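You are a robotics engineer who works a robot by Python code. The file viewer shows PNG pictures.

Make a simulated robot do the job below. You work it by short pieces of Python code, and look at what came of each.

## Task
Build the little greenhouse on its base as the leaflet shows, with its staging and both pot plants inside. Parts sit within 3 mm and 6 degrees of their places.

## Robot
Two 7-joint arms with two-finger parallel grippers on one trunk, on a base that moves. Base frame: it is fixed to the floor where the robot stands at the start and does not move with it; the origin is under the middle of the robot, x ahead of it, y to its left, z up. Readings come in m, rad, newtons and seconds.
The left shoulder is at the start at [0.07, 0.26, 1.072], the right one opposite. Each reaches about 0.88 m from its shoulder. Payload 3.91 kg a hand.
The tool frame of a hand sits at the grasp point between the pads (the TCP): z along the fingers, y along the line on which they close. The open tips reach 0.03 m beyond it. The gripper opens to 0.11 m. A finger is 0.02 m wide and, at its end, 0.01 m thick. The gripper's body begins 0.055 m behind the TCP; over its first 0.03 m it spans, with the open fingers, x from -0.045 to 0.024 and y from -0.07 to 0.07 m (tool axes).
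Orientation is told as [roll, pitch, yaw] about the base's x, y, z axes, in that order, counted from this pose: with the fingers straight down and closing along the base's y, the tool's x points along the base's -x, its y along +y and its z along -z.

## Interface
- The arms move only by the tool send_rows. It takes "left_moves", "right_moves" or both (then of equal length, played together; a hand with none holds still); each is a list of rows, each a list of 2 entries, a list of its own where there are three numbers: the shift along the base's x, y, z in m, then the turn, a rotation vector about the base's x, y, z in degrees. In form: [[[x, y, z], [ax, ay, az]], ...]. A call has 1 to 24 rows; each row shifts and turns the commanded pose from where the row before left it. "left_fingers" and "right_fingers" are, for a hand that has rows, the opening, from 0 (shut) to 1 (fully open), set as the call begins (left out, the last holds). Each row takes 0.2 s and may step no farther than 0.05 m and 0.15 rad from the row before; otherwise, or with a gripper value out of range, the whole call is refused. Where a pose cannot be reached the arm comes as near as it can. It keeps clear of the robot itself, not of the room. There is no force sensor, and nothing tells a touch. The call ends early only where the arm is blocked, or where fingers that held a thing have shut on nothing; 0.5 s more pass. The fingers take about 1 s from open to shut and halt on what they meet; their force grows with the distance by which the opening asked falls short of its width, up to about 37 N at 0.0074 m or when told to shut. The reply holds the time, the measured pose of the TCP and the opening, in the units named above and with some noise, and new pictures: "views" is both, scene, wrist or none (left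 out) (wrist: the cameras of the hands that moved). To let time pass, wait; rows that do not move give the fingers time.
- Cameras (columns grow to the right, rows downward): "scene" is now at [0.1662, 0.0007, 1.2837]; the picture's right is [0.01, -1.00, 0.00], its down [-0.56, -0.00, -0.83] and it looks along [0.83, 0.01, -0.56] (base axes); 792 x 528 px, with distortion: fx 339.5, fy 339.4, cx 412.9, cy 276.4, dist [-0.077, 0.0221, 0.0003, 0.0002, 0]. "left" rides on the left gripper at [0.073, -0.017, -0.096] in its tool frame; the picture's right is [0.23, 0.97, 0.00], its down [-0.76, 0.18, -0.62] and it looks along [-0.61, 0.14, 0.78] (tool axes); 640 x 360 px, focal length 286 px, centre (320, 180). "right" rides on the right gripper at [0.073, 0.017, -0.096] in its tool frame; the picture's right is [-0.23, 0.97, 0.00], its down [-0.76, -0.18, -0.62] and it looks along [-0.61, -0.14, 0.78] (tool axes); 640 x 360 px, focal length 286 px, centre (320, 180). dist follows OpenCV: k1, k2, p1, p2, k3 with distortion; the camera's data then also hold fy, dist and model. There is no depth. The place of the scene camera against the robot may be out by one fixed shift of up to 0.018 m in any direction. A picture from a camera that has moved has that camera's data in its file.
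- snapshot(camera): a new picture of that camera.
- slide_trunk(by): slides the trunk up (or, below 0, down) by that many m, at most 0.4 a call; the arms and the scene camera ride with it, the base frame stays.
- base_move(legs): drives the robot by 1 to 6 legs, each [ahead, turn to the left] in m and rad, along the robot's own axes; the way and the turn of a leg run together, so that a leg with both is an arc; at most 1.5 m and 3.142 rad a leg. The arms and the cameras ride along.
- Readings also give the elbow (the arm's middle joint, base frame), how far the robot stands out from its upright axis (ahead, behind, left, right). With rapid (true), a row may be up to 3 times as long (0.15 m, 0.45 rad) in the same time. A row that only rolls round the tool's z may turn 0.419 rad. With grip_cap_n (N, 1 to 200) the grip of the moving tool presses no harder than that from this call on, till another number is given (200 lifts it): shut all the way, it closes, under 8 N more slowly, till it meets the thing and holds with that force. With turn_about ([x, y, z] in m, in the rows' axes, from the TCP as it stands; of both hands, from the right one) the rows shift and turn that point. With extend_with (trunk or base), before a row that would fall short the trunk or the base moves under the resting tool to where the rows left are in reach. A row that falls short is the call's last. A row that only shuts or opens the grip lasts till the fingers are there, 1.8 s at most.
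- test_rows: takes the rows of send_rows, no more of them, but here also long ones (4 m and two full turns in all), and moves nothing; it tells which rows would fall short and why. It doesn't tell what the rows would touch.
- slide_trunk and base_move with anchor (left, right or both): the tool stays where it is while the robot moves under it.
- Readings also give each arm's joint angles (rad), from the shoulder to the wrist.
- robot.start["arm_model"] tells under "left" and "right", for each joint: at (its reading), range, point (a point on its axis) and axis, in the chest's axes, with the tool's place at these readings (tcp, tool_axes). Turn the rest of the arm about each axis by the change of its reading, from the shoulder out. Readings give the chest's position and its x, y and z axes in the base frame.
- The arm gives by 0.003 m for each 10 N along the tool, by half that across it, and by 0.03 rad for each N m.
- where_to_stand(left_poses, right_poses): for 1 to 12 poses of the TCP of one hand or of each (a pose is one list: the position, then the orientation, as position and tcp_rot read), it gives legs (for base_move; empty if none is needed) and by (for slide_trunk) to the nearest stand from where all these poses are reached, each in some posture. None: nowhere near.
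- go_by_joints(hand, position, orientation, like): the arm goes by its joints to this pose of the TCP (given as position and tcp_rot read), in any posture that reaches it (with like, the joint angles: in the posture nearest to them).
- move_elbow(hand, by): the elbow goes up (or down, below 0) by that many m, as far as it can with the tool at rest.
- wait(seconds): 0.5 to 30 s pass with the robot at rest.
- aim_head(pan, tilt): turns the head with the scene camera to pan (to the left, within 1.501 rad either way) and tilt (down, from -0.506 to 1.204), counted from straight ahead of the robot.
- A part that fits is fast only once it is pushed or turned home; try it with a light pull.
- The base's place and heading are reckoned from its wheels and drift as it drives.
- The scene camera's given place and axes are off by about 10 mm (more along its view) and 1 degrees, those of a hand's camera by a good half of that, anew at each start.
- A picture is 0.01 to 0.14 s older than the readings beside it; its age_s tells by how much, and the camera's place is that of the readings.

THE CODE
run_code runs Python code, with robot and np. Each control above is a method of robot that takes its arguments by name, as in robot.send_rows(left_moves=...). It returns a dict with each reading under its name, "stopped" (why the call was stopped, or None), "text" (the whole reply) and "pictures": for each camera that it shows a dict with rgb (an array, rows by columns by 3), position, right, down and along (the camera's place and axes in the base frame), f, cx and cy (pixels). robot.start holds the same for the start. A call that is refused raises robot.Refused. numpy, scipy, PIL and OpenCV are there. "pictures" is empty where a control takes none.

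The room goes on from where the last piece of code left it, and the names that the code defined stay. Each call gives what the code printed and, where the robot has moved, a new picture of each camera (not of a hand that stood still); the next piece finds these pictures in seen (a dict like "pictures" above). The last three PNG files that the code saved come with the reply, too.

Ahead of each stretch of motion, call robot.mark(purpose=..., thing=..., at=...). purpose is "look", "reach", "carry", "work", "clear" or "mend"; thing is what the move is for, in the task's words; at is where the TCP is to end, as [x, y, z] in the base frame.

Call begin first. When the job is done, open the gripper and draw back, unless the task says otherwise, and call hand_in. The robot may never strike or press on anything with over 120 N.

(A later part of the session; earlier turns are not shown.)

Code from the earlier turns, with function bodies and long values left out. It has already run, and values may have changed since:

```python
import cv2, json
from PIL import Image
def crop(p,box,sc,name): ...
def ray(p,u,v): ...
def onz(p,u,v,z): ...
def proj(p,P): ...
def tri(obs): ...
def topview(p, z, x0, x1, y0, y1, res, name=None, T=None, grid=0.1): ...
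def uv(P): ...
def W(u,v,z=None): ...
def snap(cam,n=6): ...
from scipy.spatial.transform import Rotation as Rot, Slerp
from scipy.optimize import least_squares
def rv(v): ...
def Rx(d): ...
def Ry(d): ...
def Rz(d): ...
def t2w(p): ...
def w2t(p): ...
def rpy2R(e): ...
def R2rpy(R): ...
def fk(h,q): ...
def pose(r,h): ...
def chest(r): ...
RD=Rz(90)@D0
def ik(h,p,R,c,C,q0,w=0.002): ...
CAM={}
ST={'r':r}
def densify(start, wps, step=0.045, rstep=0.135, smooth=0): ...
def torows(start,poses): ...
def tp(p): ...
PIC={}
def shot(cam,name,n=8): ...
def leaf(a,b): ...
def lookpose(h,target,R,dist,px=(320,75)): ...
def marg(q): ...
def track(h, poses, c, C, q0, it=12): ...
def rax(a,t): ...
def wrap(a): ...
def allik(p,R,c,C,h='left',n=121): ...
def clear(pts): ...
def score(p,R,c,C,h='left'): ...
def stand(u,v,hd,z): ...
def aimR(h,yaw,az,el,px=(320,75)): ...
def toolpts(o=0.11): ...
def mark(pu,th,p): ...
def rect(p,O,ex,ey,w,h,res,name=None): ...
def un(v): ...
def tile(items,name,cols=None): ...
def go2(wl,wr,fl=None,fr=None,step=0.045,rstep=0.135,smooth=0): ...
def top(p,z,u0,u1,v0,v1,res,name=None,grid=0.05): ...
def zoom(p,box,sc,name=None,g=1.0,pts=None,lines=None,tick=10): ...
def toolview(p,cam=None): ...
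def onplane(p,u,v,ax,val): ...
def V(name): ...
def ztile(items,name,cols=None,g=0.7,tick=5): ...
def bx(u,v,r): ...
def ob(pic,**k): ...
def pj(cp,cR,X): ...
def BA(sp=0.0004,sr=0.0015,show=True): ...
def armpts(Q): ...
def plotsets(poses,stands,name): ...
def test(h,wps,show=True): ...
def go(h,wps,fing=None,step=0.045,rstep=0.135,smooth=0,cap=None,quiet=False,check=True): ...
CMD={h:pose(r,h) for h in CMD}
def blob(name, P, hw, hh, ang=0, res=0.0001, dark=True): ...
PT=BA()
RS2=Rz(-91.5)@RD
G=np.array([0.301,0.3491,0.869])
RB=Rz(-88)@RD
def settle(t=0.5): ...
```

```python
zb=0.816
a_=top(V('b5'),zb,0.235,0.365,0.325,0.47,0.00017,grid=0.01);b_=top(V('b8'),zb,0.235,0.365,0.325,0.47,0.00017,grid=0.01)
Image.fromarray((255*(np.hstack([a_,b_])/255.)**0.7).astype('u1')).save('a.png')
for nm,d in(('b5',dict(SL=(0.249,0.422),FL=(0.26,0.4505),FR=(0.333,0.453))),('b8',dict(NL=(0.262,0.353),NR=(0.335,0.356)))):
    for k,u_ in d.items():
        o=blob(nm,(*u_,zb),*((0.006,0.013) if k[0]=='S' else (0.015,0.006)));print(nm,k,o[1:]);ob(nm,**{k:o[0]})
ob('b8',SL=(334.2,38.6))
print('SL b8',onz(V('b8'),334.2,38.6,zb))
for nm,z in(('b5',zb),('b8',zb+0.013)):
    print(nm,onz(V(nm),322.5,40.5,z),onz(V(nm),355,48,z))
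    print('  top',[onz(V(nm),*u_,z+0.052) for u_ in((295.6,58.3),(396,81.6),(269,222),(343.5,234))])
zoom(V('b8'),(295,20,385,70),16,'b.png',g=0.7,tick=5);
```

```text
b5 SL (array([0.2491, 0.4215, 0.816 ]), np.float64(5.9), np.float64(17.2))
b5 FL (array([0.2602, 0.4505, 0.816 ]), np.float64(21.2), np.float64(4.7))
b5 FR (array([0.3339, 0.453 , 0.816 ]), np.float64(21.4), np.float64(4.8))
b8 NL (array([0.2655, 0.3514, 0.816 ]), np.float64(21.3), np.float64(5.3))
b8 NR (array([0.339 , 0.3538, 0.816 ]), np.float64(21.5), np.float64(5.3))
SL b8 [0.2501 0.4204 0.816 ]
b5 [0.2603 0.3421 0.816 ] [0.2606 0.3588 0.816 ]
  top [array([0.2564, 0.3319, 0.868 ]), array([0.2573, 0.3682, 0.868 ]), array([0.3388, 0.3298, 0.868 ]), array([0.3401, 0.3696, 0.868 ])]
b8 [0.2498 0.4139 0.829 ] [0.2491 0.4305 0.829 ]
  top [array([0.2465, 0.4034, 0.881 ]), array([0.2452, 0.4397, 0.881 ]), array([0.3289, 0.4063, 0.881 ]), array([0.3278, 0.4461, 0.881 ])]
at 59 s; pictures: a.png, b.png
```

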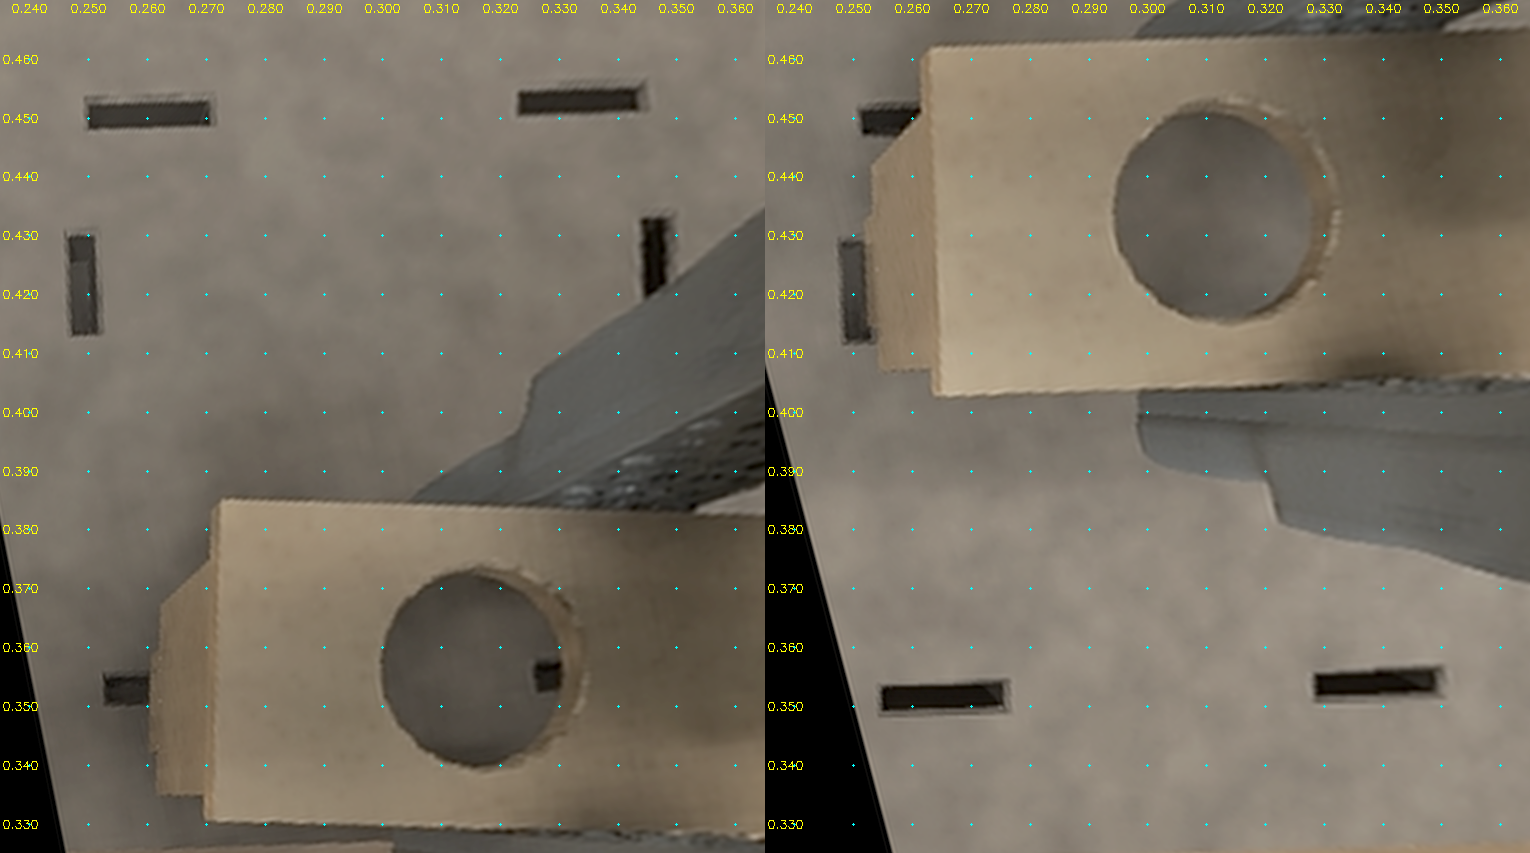

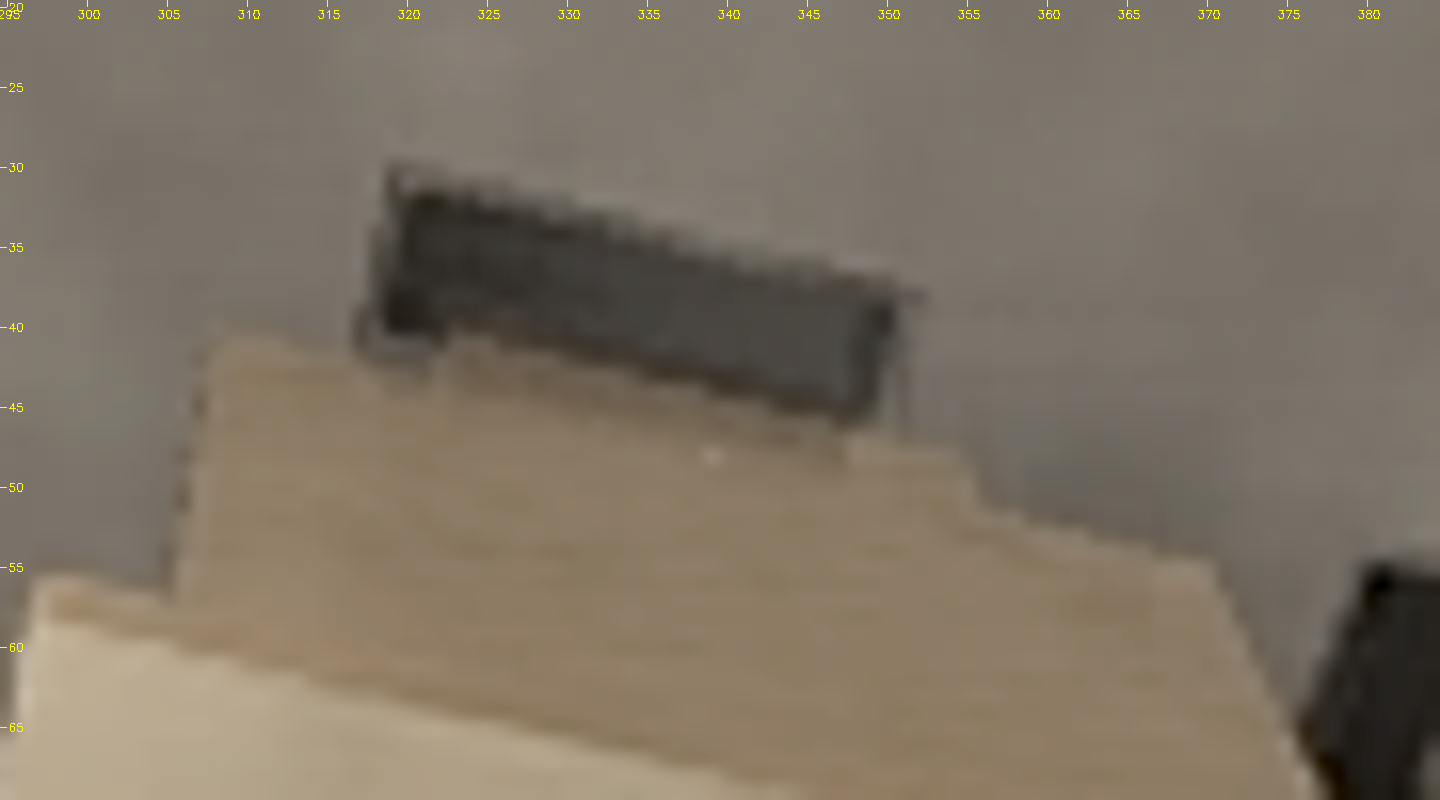

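```python
def look(name,n=8,w=True):
    if w: ST['r']=robot.wait(seconds=0.5)
    return shot('left',name,n)
go('left',[((0.2894,0.4217,0.874),RB),((0.2894,0.4217,0.865),RB)],step=0.004);look('b9')
zoom(V('b9'),(285,15,405,85),12,'b.png',g=0.7,tick=5);
for k,u_ in dict(NL=(0.262,0.353),NR=(0.335,0.356)).items(): print(blob('b9',(*u_,zb),0.015,0.006)[1:])
```

```text
left cmd [0.2894 0.4217 0.865 ] err mm [-1.1 -0.   2.4] deg [ 0.57  0.13 -0.21] open 0.0357 q [2.189, 2.121, -2.546, 1.463, -1.105, -0.267, 0.374] elb [0.2  0.23 1.24] chest z 1.3667
(array([0.2642, 0.3517, 0.816 ]), np.float64(21.4), np.float64(5.0))
(array([0.3384, 0.3542, 0.816 ]), np.float64(21.1), np.float64(4.8))
at 61 s; pictures: scene, left, b.png
```

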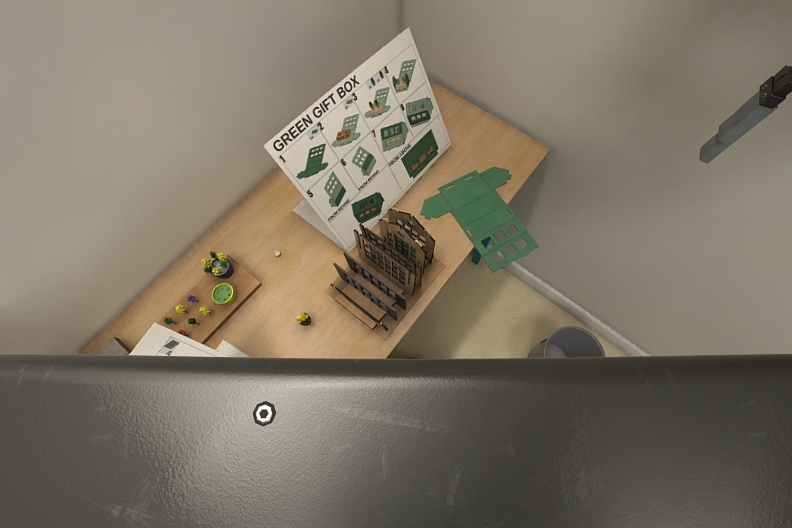

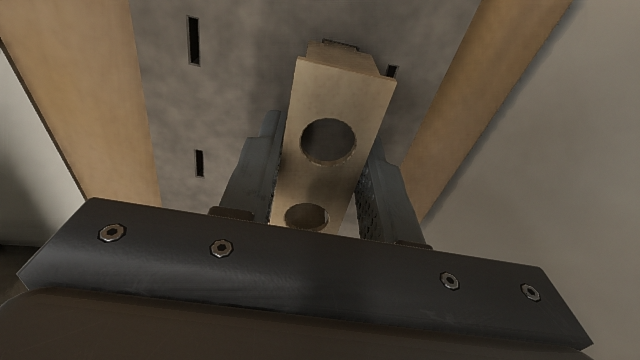

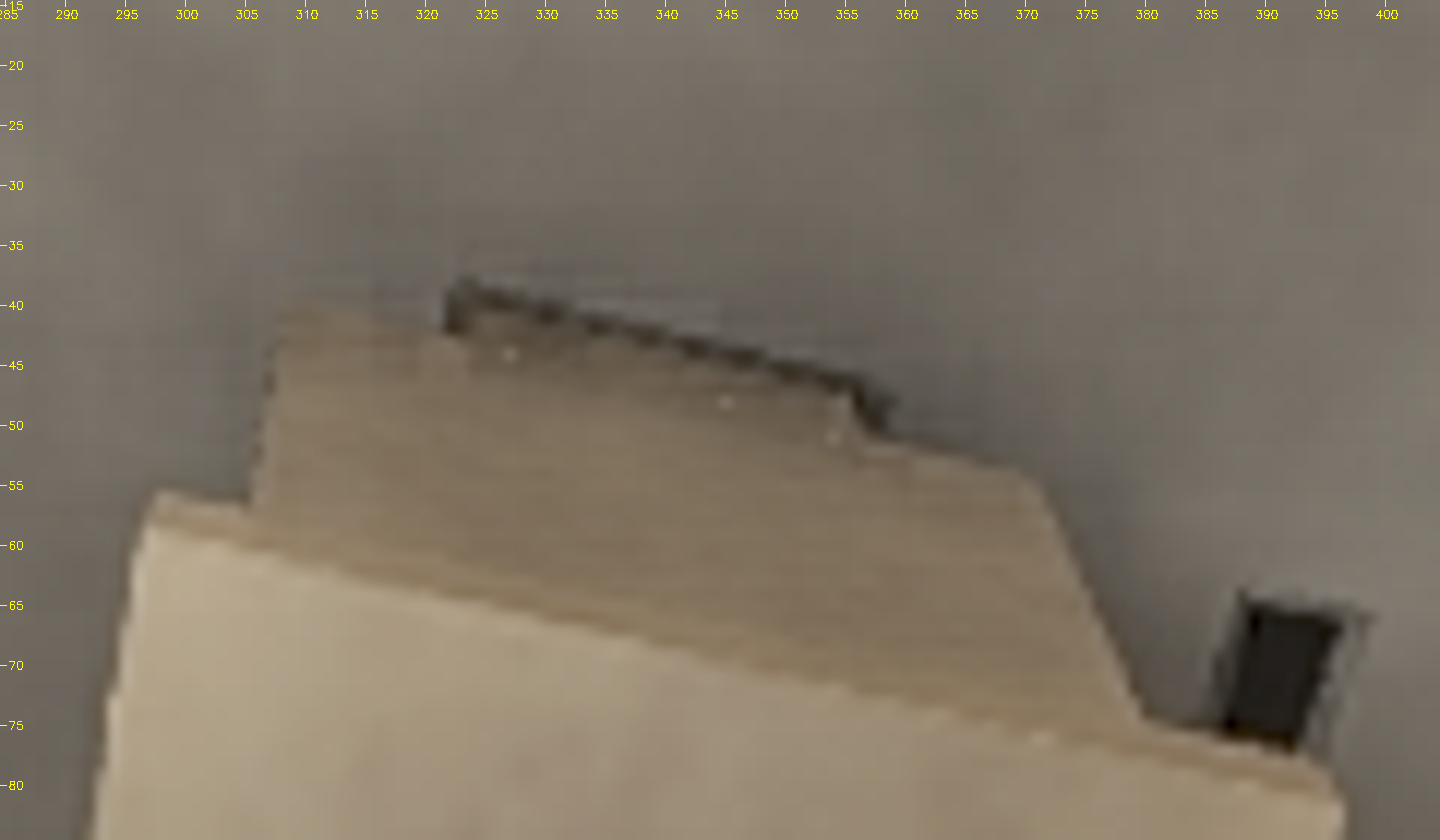

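```python
mark('work','staging',(0.2894,0.4217,0.857))
go('left',[((0.2894,0.4217,0.857),RB)],step=0.003,cap=30);look('b10')
zoom(V('b10'),(285,15,405,85),12,'b.png',g=0.7,tick=5);
def relmove(a,b,regions,z):
    # tool motion between pictures a and b, from level textured regions (u0,u1,v0,v1)
    pa,pb=V(a),V(b);P=np.concatenate([np.array([[u,v,z] for u in np.arange(r_[0],r_[1],0.0005) for v in np.arange(r_[2],r_[3],0.0005)]) for r_ in regions])
    from scipy.ndimage import map_coordinates as mc
    x=np.zeros(6);cp,cR=CAM['left'];t_,R_=PIC[b].get('fit',PIC[b]['cmd'])
    for sg in(2.5,0.8):
        def pre(p): g=np.log(p['rgb'].astype(float).mean(2)+15);return cv2.GaussianBlur(g,(0,0),sg)-cv2.GaussianBlur(g,(0,0),6)
        A=mc(pre(pa),proj(pa,P)[:,::-1].T,order=1,mode='nearest');Bi=pre(pb)
        def f(x):
            R2=rv(x[3:])@R_;return np.r_[(mc(Bi,pj(t_+x[:3]+R2@cp,R2@cR,P)[:,::-1].T,order=1,mode='nearest')-A),x[3:]/0.003*0.5]
        x=least_squares(f,x,x_scale=0.001,diff_step=None).x
    ta,Ra=PIC[a].get('fit',PIC[a]['cmd'])
    print(a,b,'moved mm',((t_+x[:3]-ta)*1000).round(2),'cmd',((PIC[b]['cmd'][0]-PIC[a]['cmd'][0])*1000).round(2),'rot',np.degrees(x[3:]).round(2));return x
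for nm in('b9','b10'): relmove('b8',nm,[(0.245,0.37,0.335,0.368)],zb)
```

```text
left cmd [0.2894 0.4217 0.857 ] err mm [-1.3  0.1  4.6] deg [ 0.12 -0.17 -0.15] open 0.0356 q [2.243, 2.149, -2.541, 1.424, -1.141, -0.284, 0.326] elb [0.21 0.22 1.23] chest z 1.3659
b8 b9 moved mm [  0.03  -1.87 -17.11] cmd [ -0.6  -1.6 -17. ] rot [-0.02 -0.   -0.04]
b8 b10 moved mm [ -0.45  -1.53 -18.73] cmd [ -0.6  -1.6 -25. ] rot [-0.04 -0.03 -0.12]
at 63 s; pictures: scene, b.png
```

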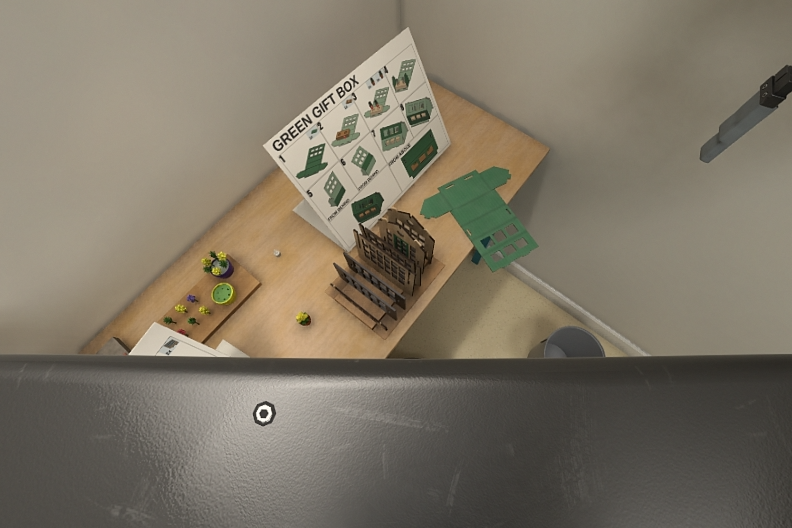

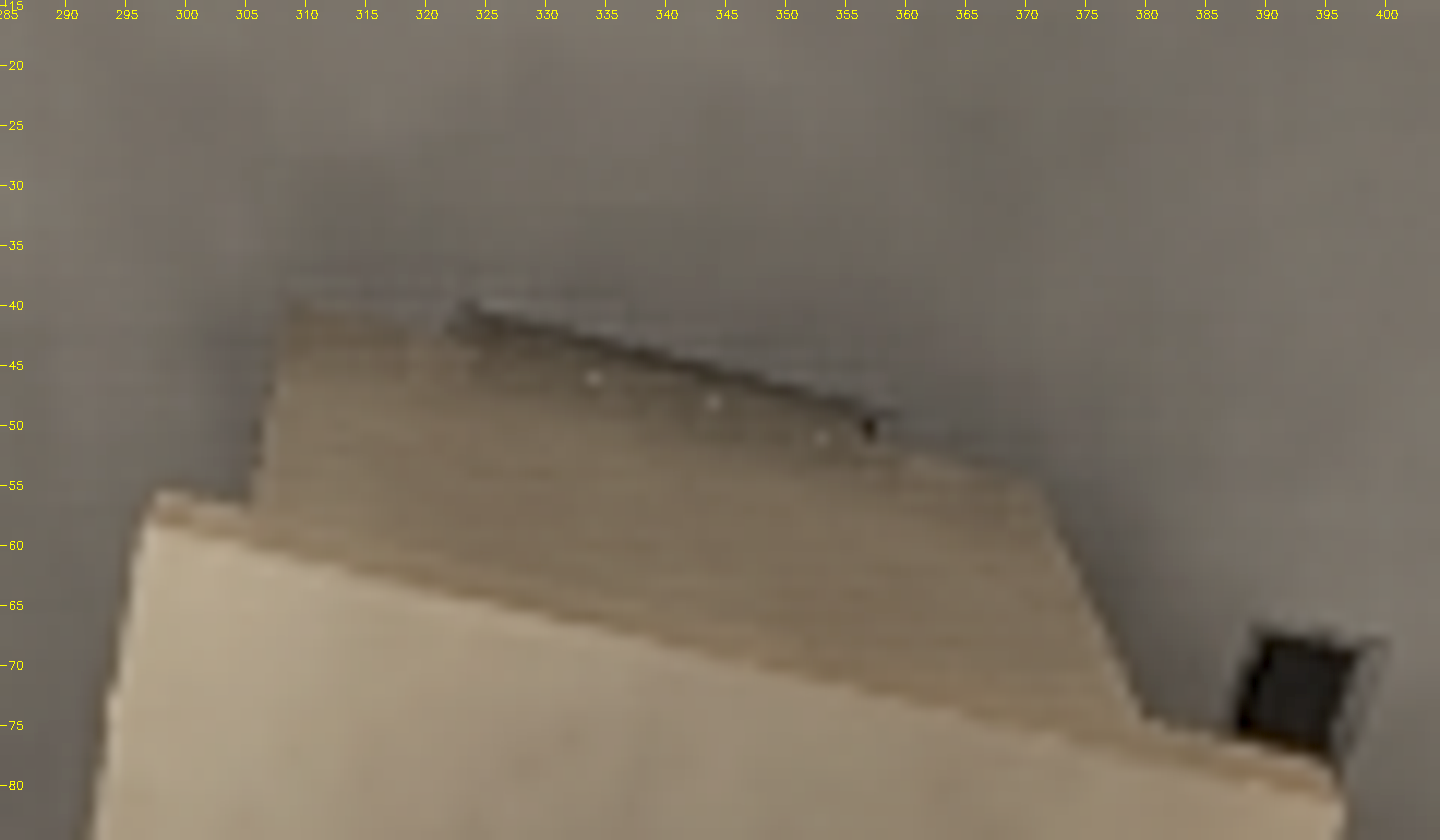

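```python
tv=toolview(PIC['b8']);A=onplane(tv,338.5,43.8,2,0.053);print(A,onplane(tv,308,40.3,0,A[0]),onplane(tv,370.5,54.5,0,A[0]))
mark('work','staging',(0.2894,0.4217,0.8652))
go('left',[((0.2894,0.4217,0.8652),RB)],step=0.0045);look('b11')
relmove('b8','b11',[(0.245,0.37,0.335,0.368)],zb)
relmove('b8','b11',[(0.26,0.45,0.25,0.31)],0.801)
zoom(V('b11'),(285,15,405,85),12,'b.png',g=0.7,tick=5);
```

```text
[0.0407 0.0001 0.053 ] [ 0.0407 -0.0151  0.0452] [0.0407 0.016  0.0471]
left cmd [0.2894 0.4217 0.8652] err mm [-1.8  0.4 -0.7] deg [-0.11 -0.06 -0.27] open 0.0356 q [2.272, 2.18, -2.498, 1.429, -1.201, -0.328, 0.307] elb [0.21 0.22 1.22] chest z 1.3663
b8 b11 moved mm [ -0.2   -1.75 -16.12] cmd [ -0.6  -1.6 -16.8] rot [-0.02 -0.03 -0.08]
b8 b11 moved mm [ 26.93  -6.98 -23.68] cmd [ -0.6  -1.6 -16.8] rot [ 0.17 -0.11 -0.18]
at 64 s; pictures: scene, b.png
```

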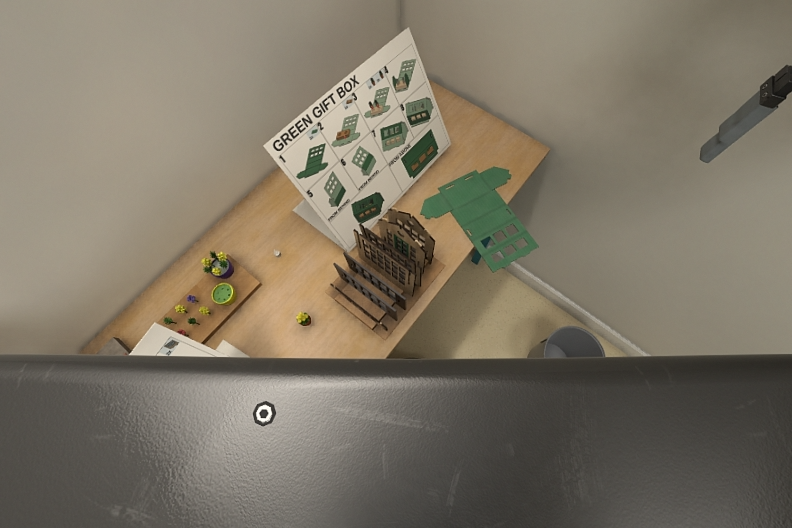

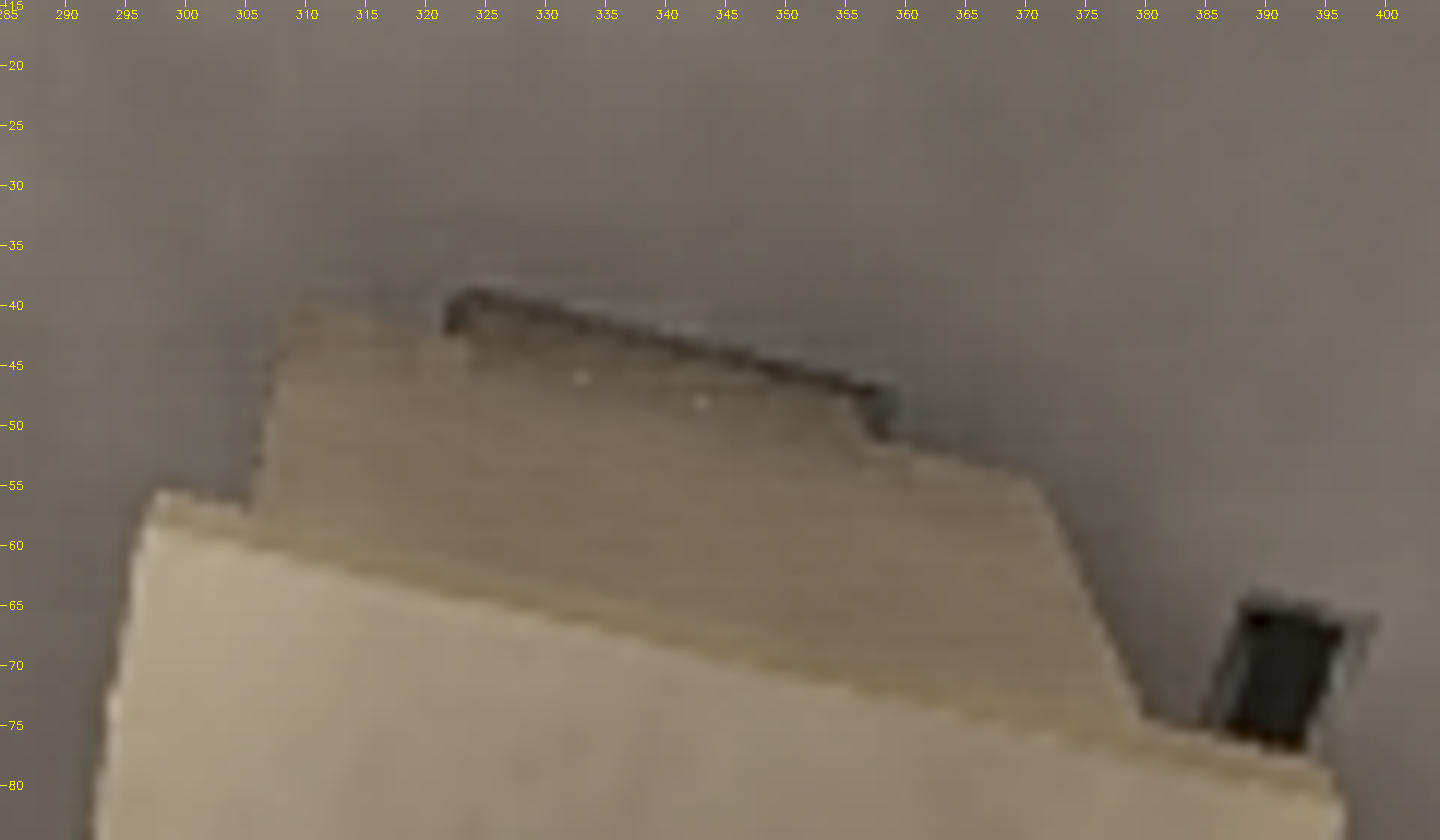

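```python
mark('work','staging',(0.2894,0.4217,0.853))
go('left',[((0.2894,0.4217,0.8735),RB)],step=0.0045,cap=37)
go('left',[((0.2893,0.4218,0.853),RB)],step=0.0035);look('b12')
relmove('b8','b12',[(0.245,0.37,0.335,0.368)],zb)
zoom(V('b12'),(285,15,405,85),12,'b.png',g=0.7,tick=5);
```

```text
left cmd [0.2894 0.4217 0.8735] err mm [-2.7 -0.7 -0.7] deg [-0.11 -0.06  0.19] open 0.0356 q [2.246, 2.176, -2.466, 1.45, -1.218, -0.323, 0.332] elb [0.2  0.22 1.22] chest z 1.3664
left cmd [0.2893 0.4218 0.853 ] err mm [-0.9 -0.4  8.2] deg [ 0.35 -0.05  0.02] open 0.0357 q [2.283, 2.178, -2.519, 1.41, -1.18, -0.323, 0.3] elb [0.21 0.22 1.22] chest z 1.3663
b8 b12 moved mm [ -0.83  -1.37 -20.72] cmd [ -0.7  -1.5 -29. ] rot [-0.01  0.1   0.3 ]
at 67 s; pictures: scene, left, b.png
```

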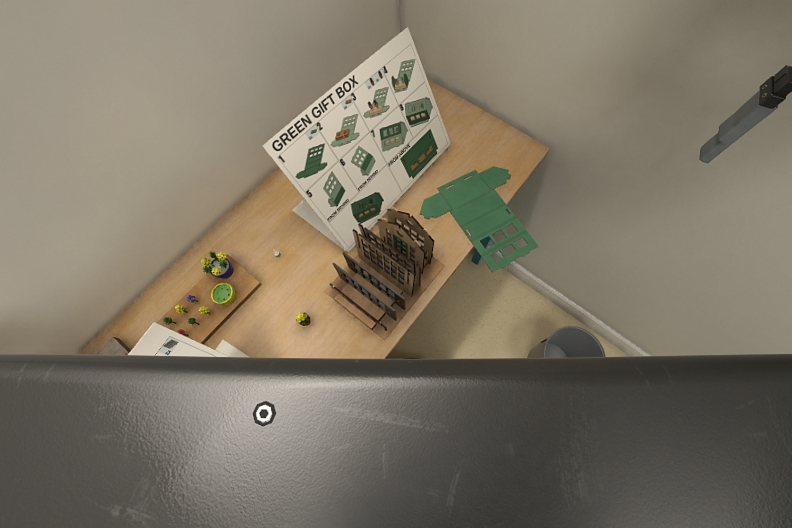

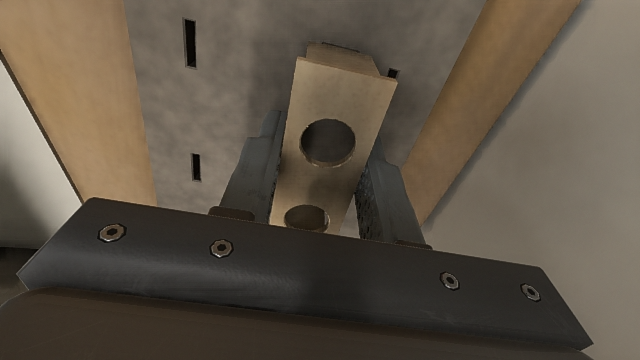

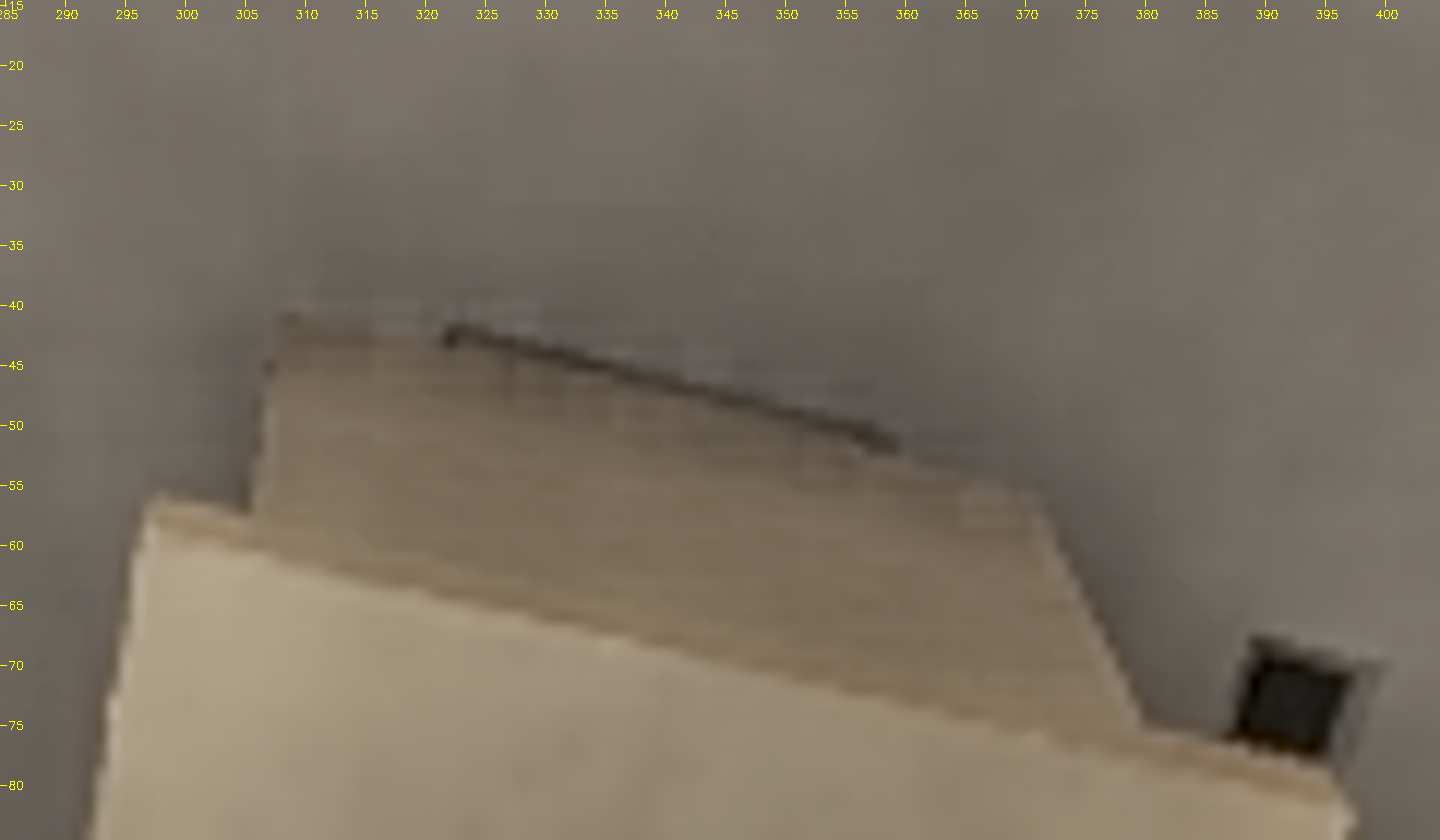

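```python
mark('work','staging',(0.2893,0.4218,0.8632))
go('left',[((0.2893,0.4218,0.8632),RB)],step=0.0045);look('b13')
relmove('b8','b13',[(0.245,0.37,0.335,0.368)],zb)
zoom(V('b13'),(285,15,405,85),12,'b.png',g=0.7,tick=5);
```

```text
left cmd [0.2893 0.4218 0.8632] err mm [-1.9 -0.7 -0.5] deg [-0.01  0.23  0.08] open 0.0354 q [2.269, 2.175, -2.508, 1.428, -1.19, -0.326, 0.318] elb [0.21 0.22 1.22] chest z 1.3661
b8 b13 moved mm [ -1.12  -1.55 -17.95] cmd [ -0.7  -1.5 -18.8] rot [-0.04  0.06  0.06]
at 69 s; pictures: scene, b.png
```

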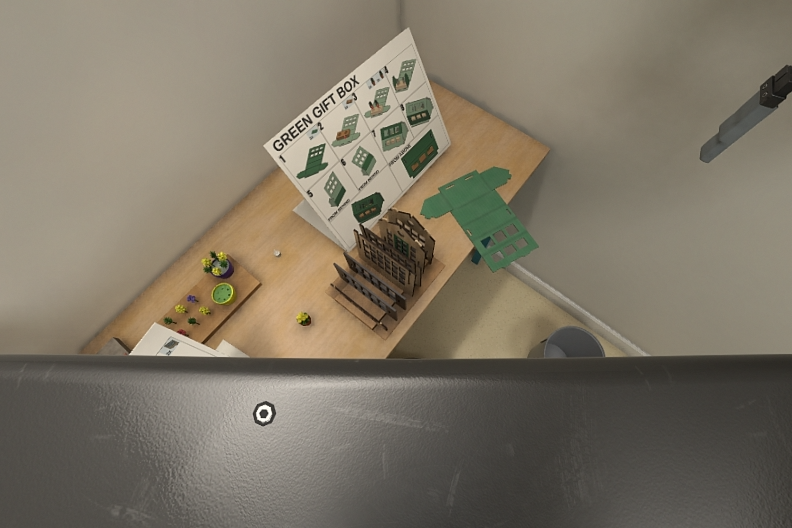

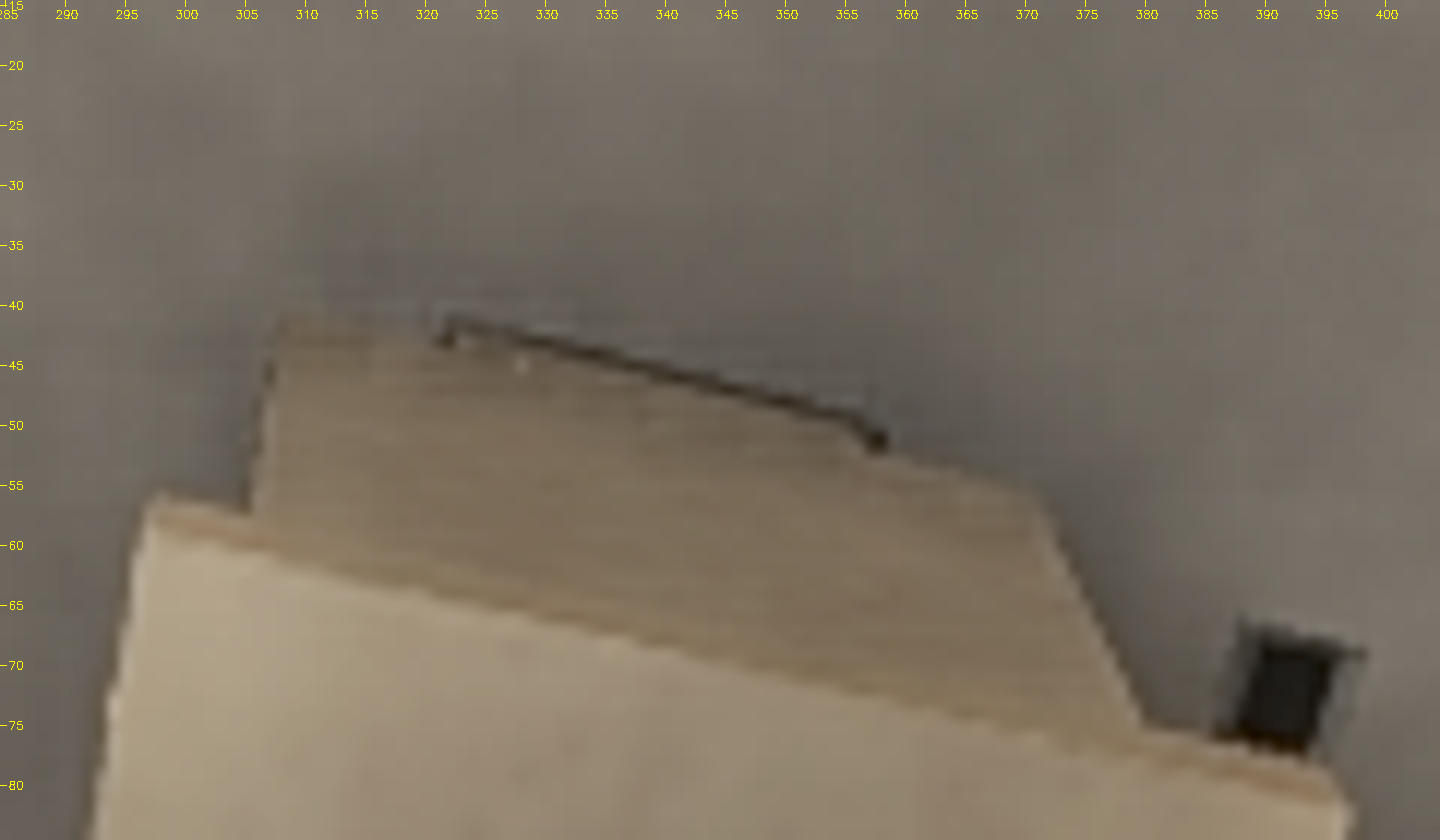

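```python
go('left',[((0.2893,0.4218,0.8655),RB)],step=0.0045);look('b14')
RGN=[(0.245,0.37,0.322,0.368),(0.248,0.256,0.445,0.49),(0.256,0.30,0.468,0.49)]
for nm in('b10','b11','b12','b13','b14'): relmove('b9',nm,RGN,zb)
zoom(V('b14'),(285,15,405,85),12,'b.png',g=0.7,tick=5);
```

```text
left cmd [0.2893 0.4218 0.8655] err mm [-1.5 -0.5 -0.3] deg [-0.01  0.23  0.08] open 0.0354 q [2.264, 2.173, -2.503, 1.433, -1.194, -0.326, 0.323] elb [0.21 0.22 1.22] chest z 1.3661
b9 b10 moved mm [-0.12 -0.03 -2.73] cmd [ 0.  0. -8.] rot [-0.03 -0.24 -0.04]
b9 b11 moved mm [-0.23  0.02  0.21] cmd [0.  0.  0.2] rot [-0.12 -0.26  0.02]
b9 b12 moved mm [-0.35  0.18 -3.94] cmd [ -0.1   0.1 -12. ] rot [0.2  0.1  0.25]
b9 b13 moved mm [-0.53 -0.11 -1.52] cmd [-0.1  0.1 -1.8] rot [0.14 0.06 0.06]
b9 b14 moved mm [-0.78  0.05  0.43] cmd [-0.1  0.1  0.5] rot [ 0.02 -0.05  0.07]
at 70 s; pictures: scene, b.png
```

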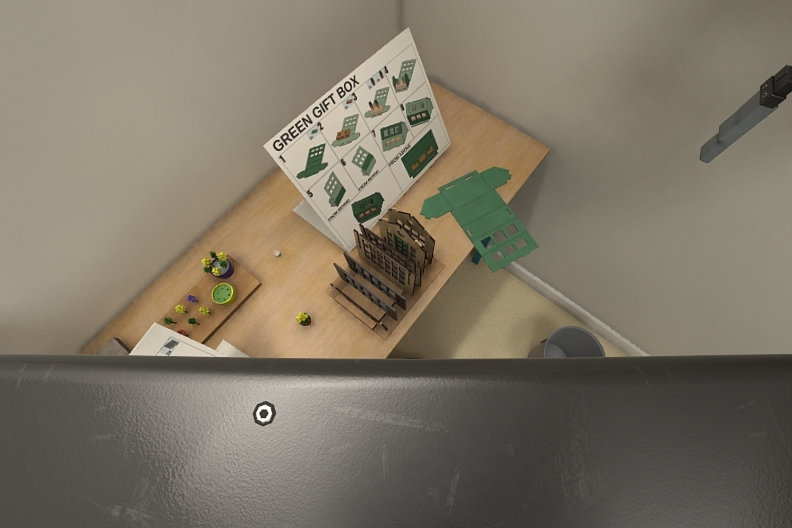

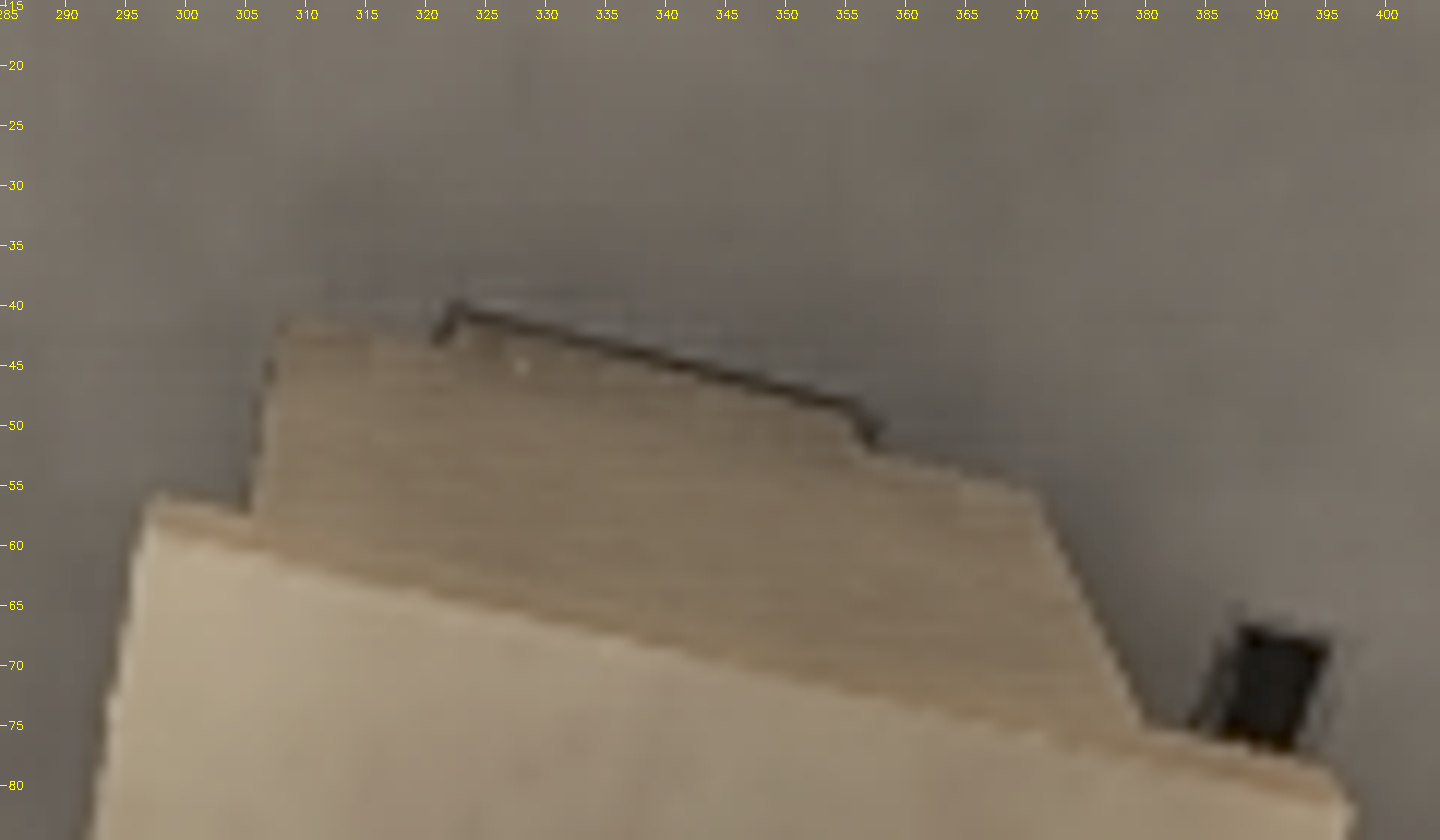

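```python
mark('carry','staging',(0.2896,0.4218,0.859))
go('left',[((0.2896,0.4218,0.859),RB)],step=0.0035)
mark('clear','staging',(0.28,0.42,0.93))
go('left',[((0.2896,0.4218,0.861),RB)],fing=0.052)
go('left',[((0.2896,0.4218,0.90),RB),((0.27,0.415,0.935),RB)],step=0.03);look('b15')
mark('reach','pot plant',(0.15,0.43,0.85))
go('left',[((0.16,0.375,0.94),Rz(-25)@RD)],rstep=0.14);look('p1',16)
zoom(V('p1'),(260,0,560,180),5.4,'a.png',g=0.7);
```

```text
left cmd [0.2896 0.4218 0.859 ] err mm [-1.6 -1.   1.4] deg [0.11 0.23 0.08] open 0.0354 q [2.278, 2.175, -2.52, 1.419, -1.18, -0.328, 0.312] elb [0.21 0.22 1.22] chest z 1.3648
left cmd [0.2896 0.4218 0.861 ] err mm [-1.4 -1.  -0.6] deg [0.11 0.23 0.08] open 0.0515 q [2.274, 2.176, -2.519, 1.424, -1.182, -0.328, 0.314] elb [0.21 0.22 1.22] chest z 1.3663
left cmd [0.27  0.415 0.935] err mm [-1.6 -2.8  1.4] deg [0.23 0.07 0.08] open 0.0515 q [1.927, 2.133, -2.236, 1.618, -1.216, -0.206, 0.459] elb [0.18 0.21 1.29] chest z 1.3672
left cmd [0.16  0.375 0.94 ] err mm [-1.  -1.8  2.3] deg [-0.18  0.02 -0.13] open 0.0515 q [1.827, 2.288, -2.1, 1.428, -1.22, -0.119, 1.204] elb [0.16 0.16 1.29] chest z 1.367
at 75 s; pictures: scene, left, a.png
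```

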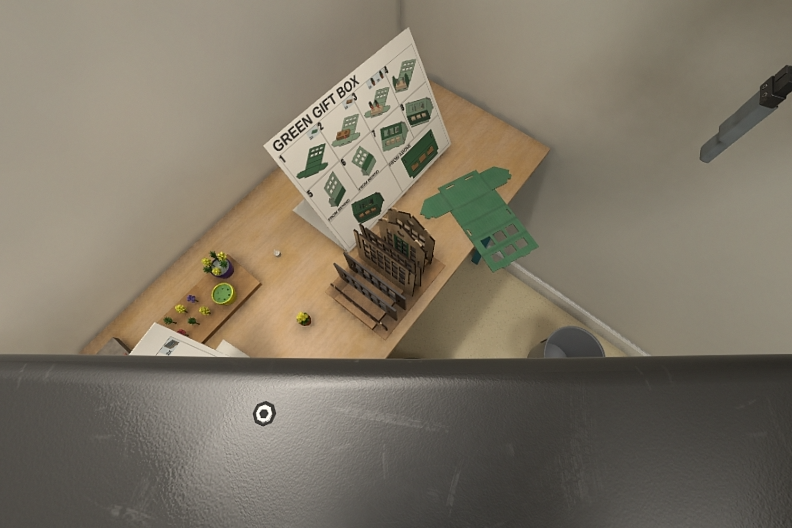

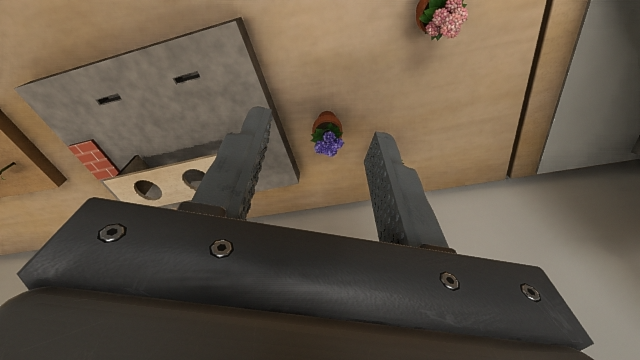

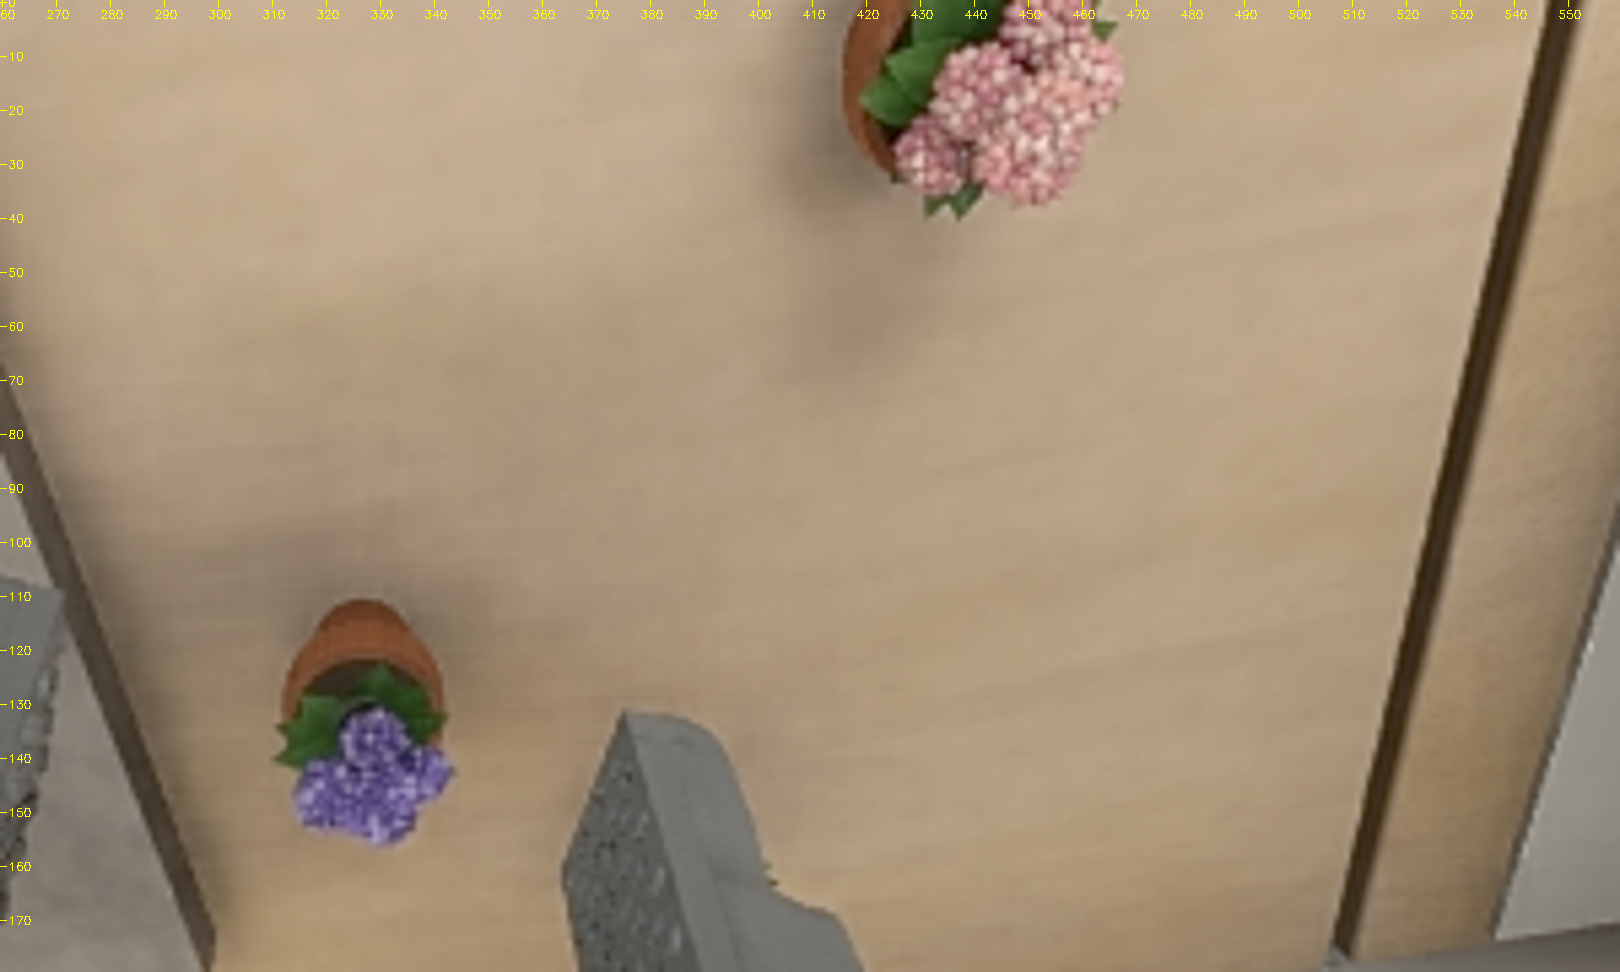

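```python
im=PIC['leaf1']['rgb'].astype(float)
def patch(im,u,v,r):
    Y,X=np.mgrid[:im.shape[0],:im.shape[1]];m=(X-u)**2+(Y-v)**2<=r*r;return im[m].mean(0).round(1),im[m].std(0).round(1)
for n,(u_,v_,r_) in dict(bigL=(264.8,124.5,2.3),bigR=(250.3,115.2,2.3),icoL=(236,152.2,1.8),icoR=(201.7,145,1.8),three=(311,158,1.2),three2=(320,168,1.2)).items(): print(n,patch(im,u_,v_,r_))
sub=im[80:160,190:285];g=sub.mean(2,keepdims=True);wb=im[90:100,210:220].mean((0,1));wb/=wb.mean()
e=np.clip((g+(sub/wb-g)*3)*3,0,255).astype('u1');Image.fromarray(e[::-1,::-1]).resize((95*14,80*14),Image.NEAREST).save('a.png')
ztile([(PIC['up1'],bx(130,87,22),12),(PIC['up1'],bx(534,40,22),12),(PIC['up1'],bx(490,107,30),9),(PIC['b1'],bx(53,126,26),10),(PIC['p3left'],bx(448,92,16),16),(PIC['p3left'],bx(398,122,22),12)],'b.png',3,tick=20)
```

```text
bigL (array([30.9, 29.2, 27.2]), array([1.4, 1.2, 1.7]))
bigR (array([30.7, 29.4, 28.5]), array([1.9, 1.9, 2.5]))
icoL (array([32.9, 31.8, 31.4]), array([1.5, 1.4, 1.8]))
icoR (array([33.9, 32.7, 31.6]), array([4.5, 4. , 4.1]))
three (array([136.8, 131.8, 123. ]), array([47.7, 46.6, 45.2]))
three2 (array([137.6, 132.2, 123. ]), array([43.8, 43.1, 41.7]))
at 75 s; pictures: a.png, b.png
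```

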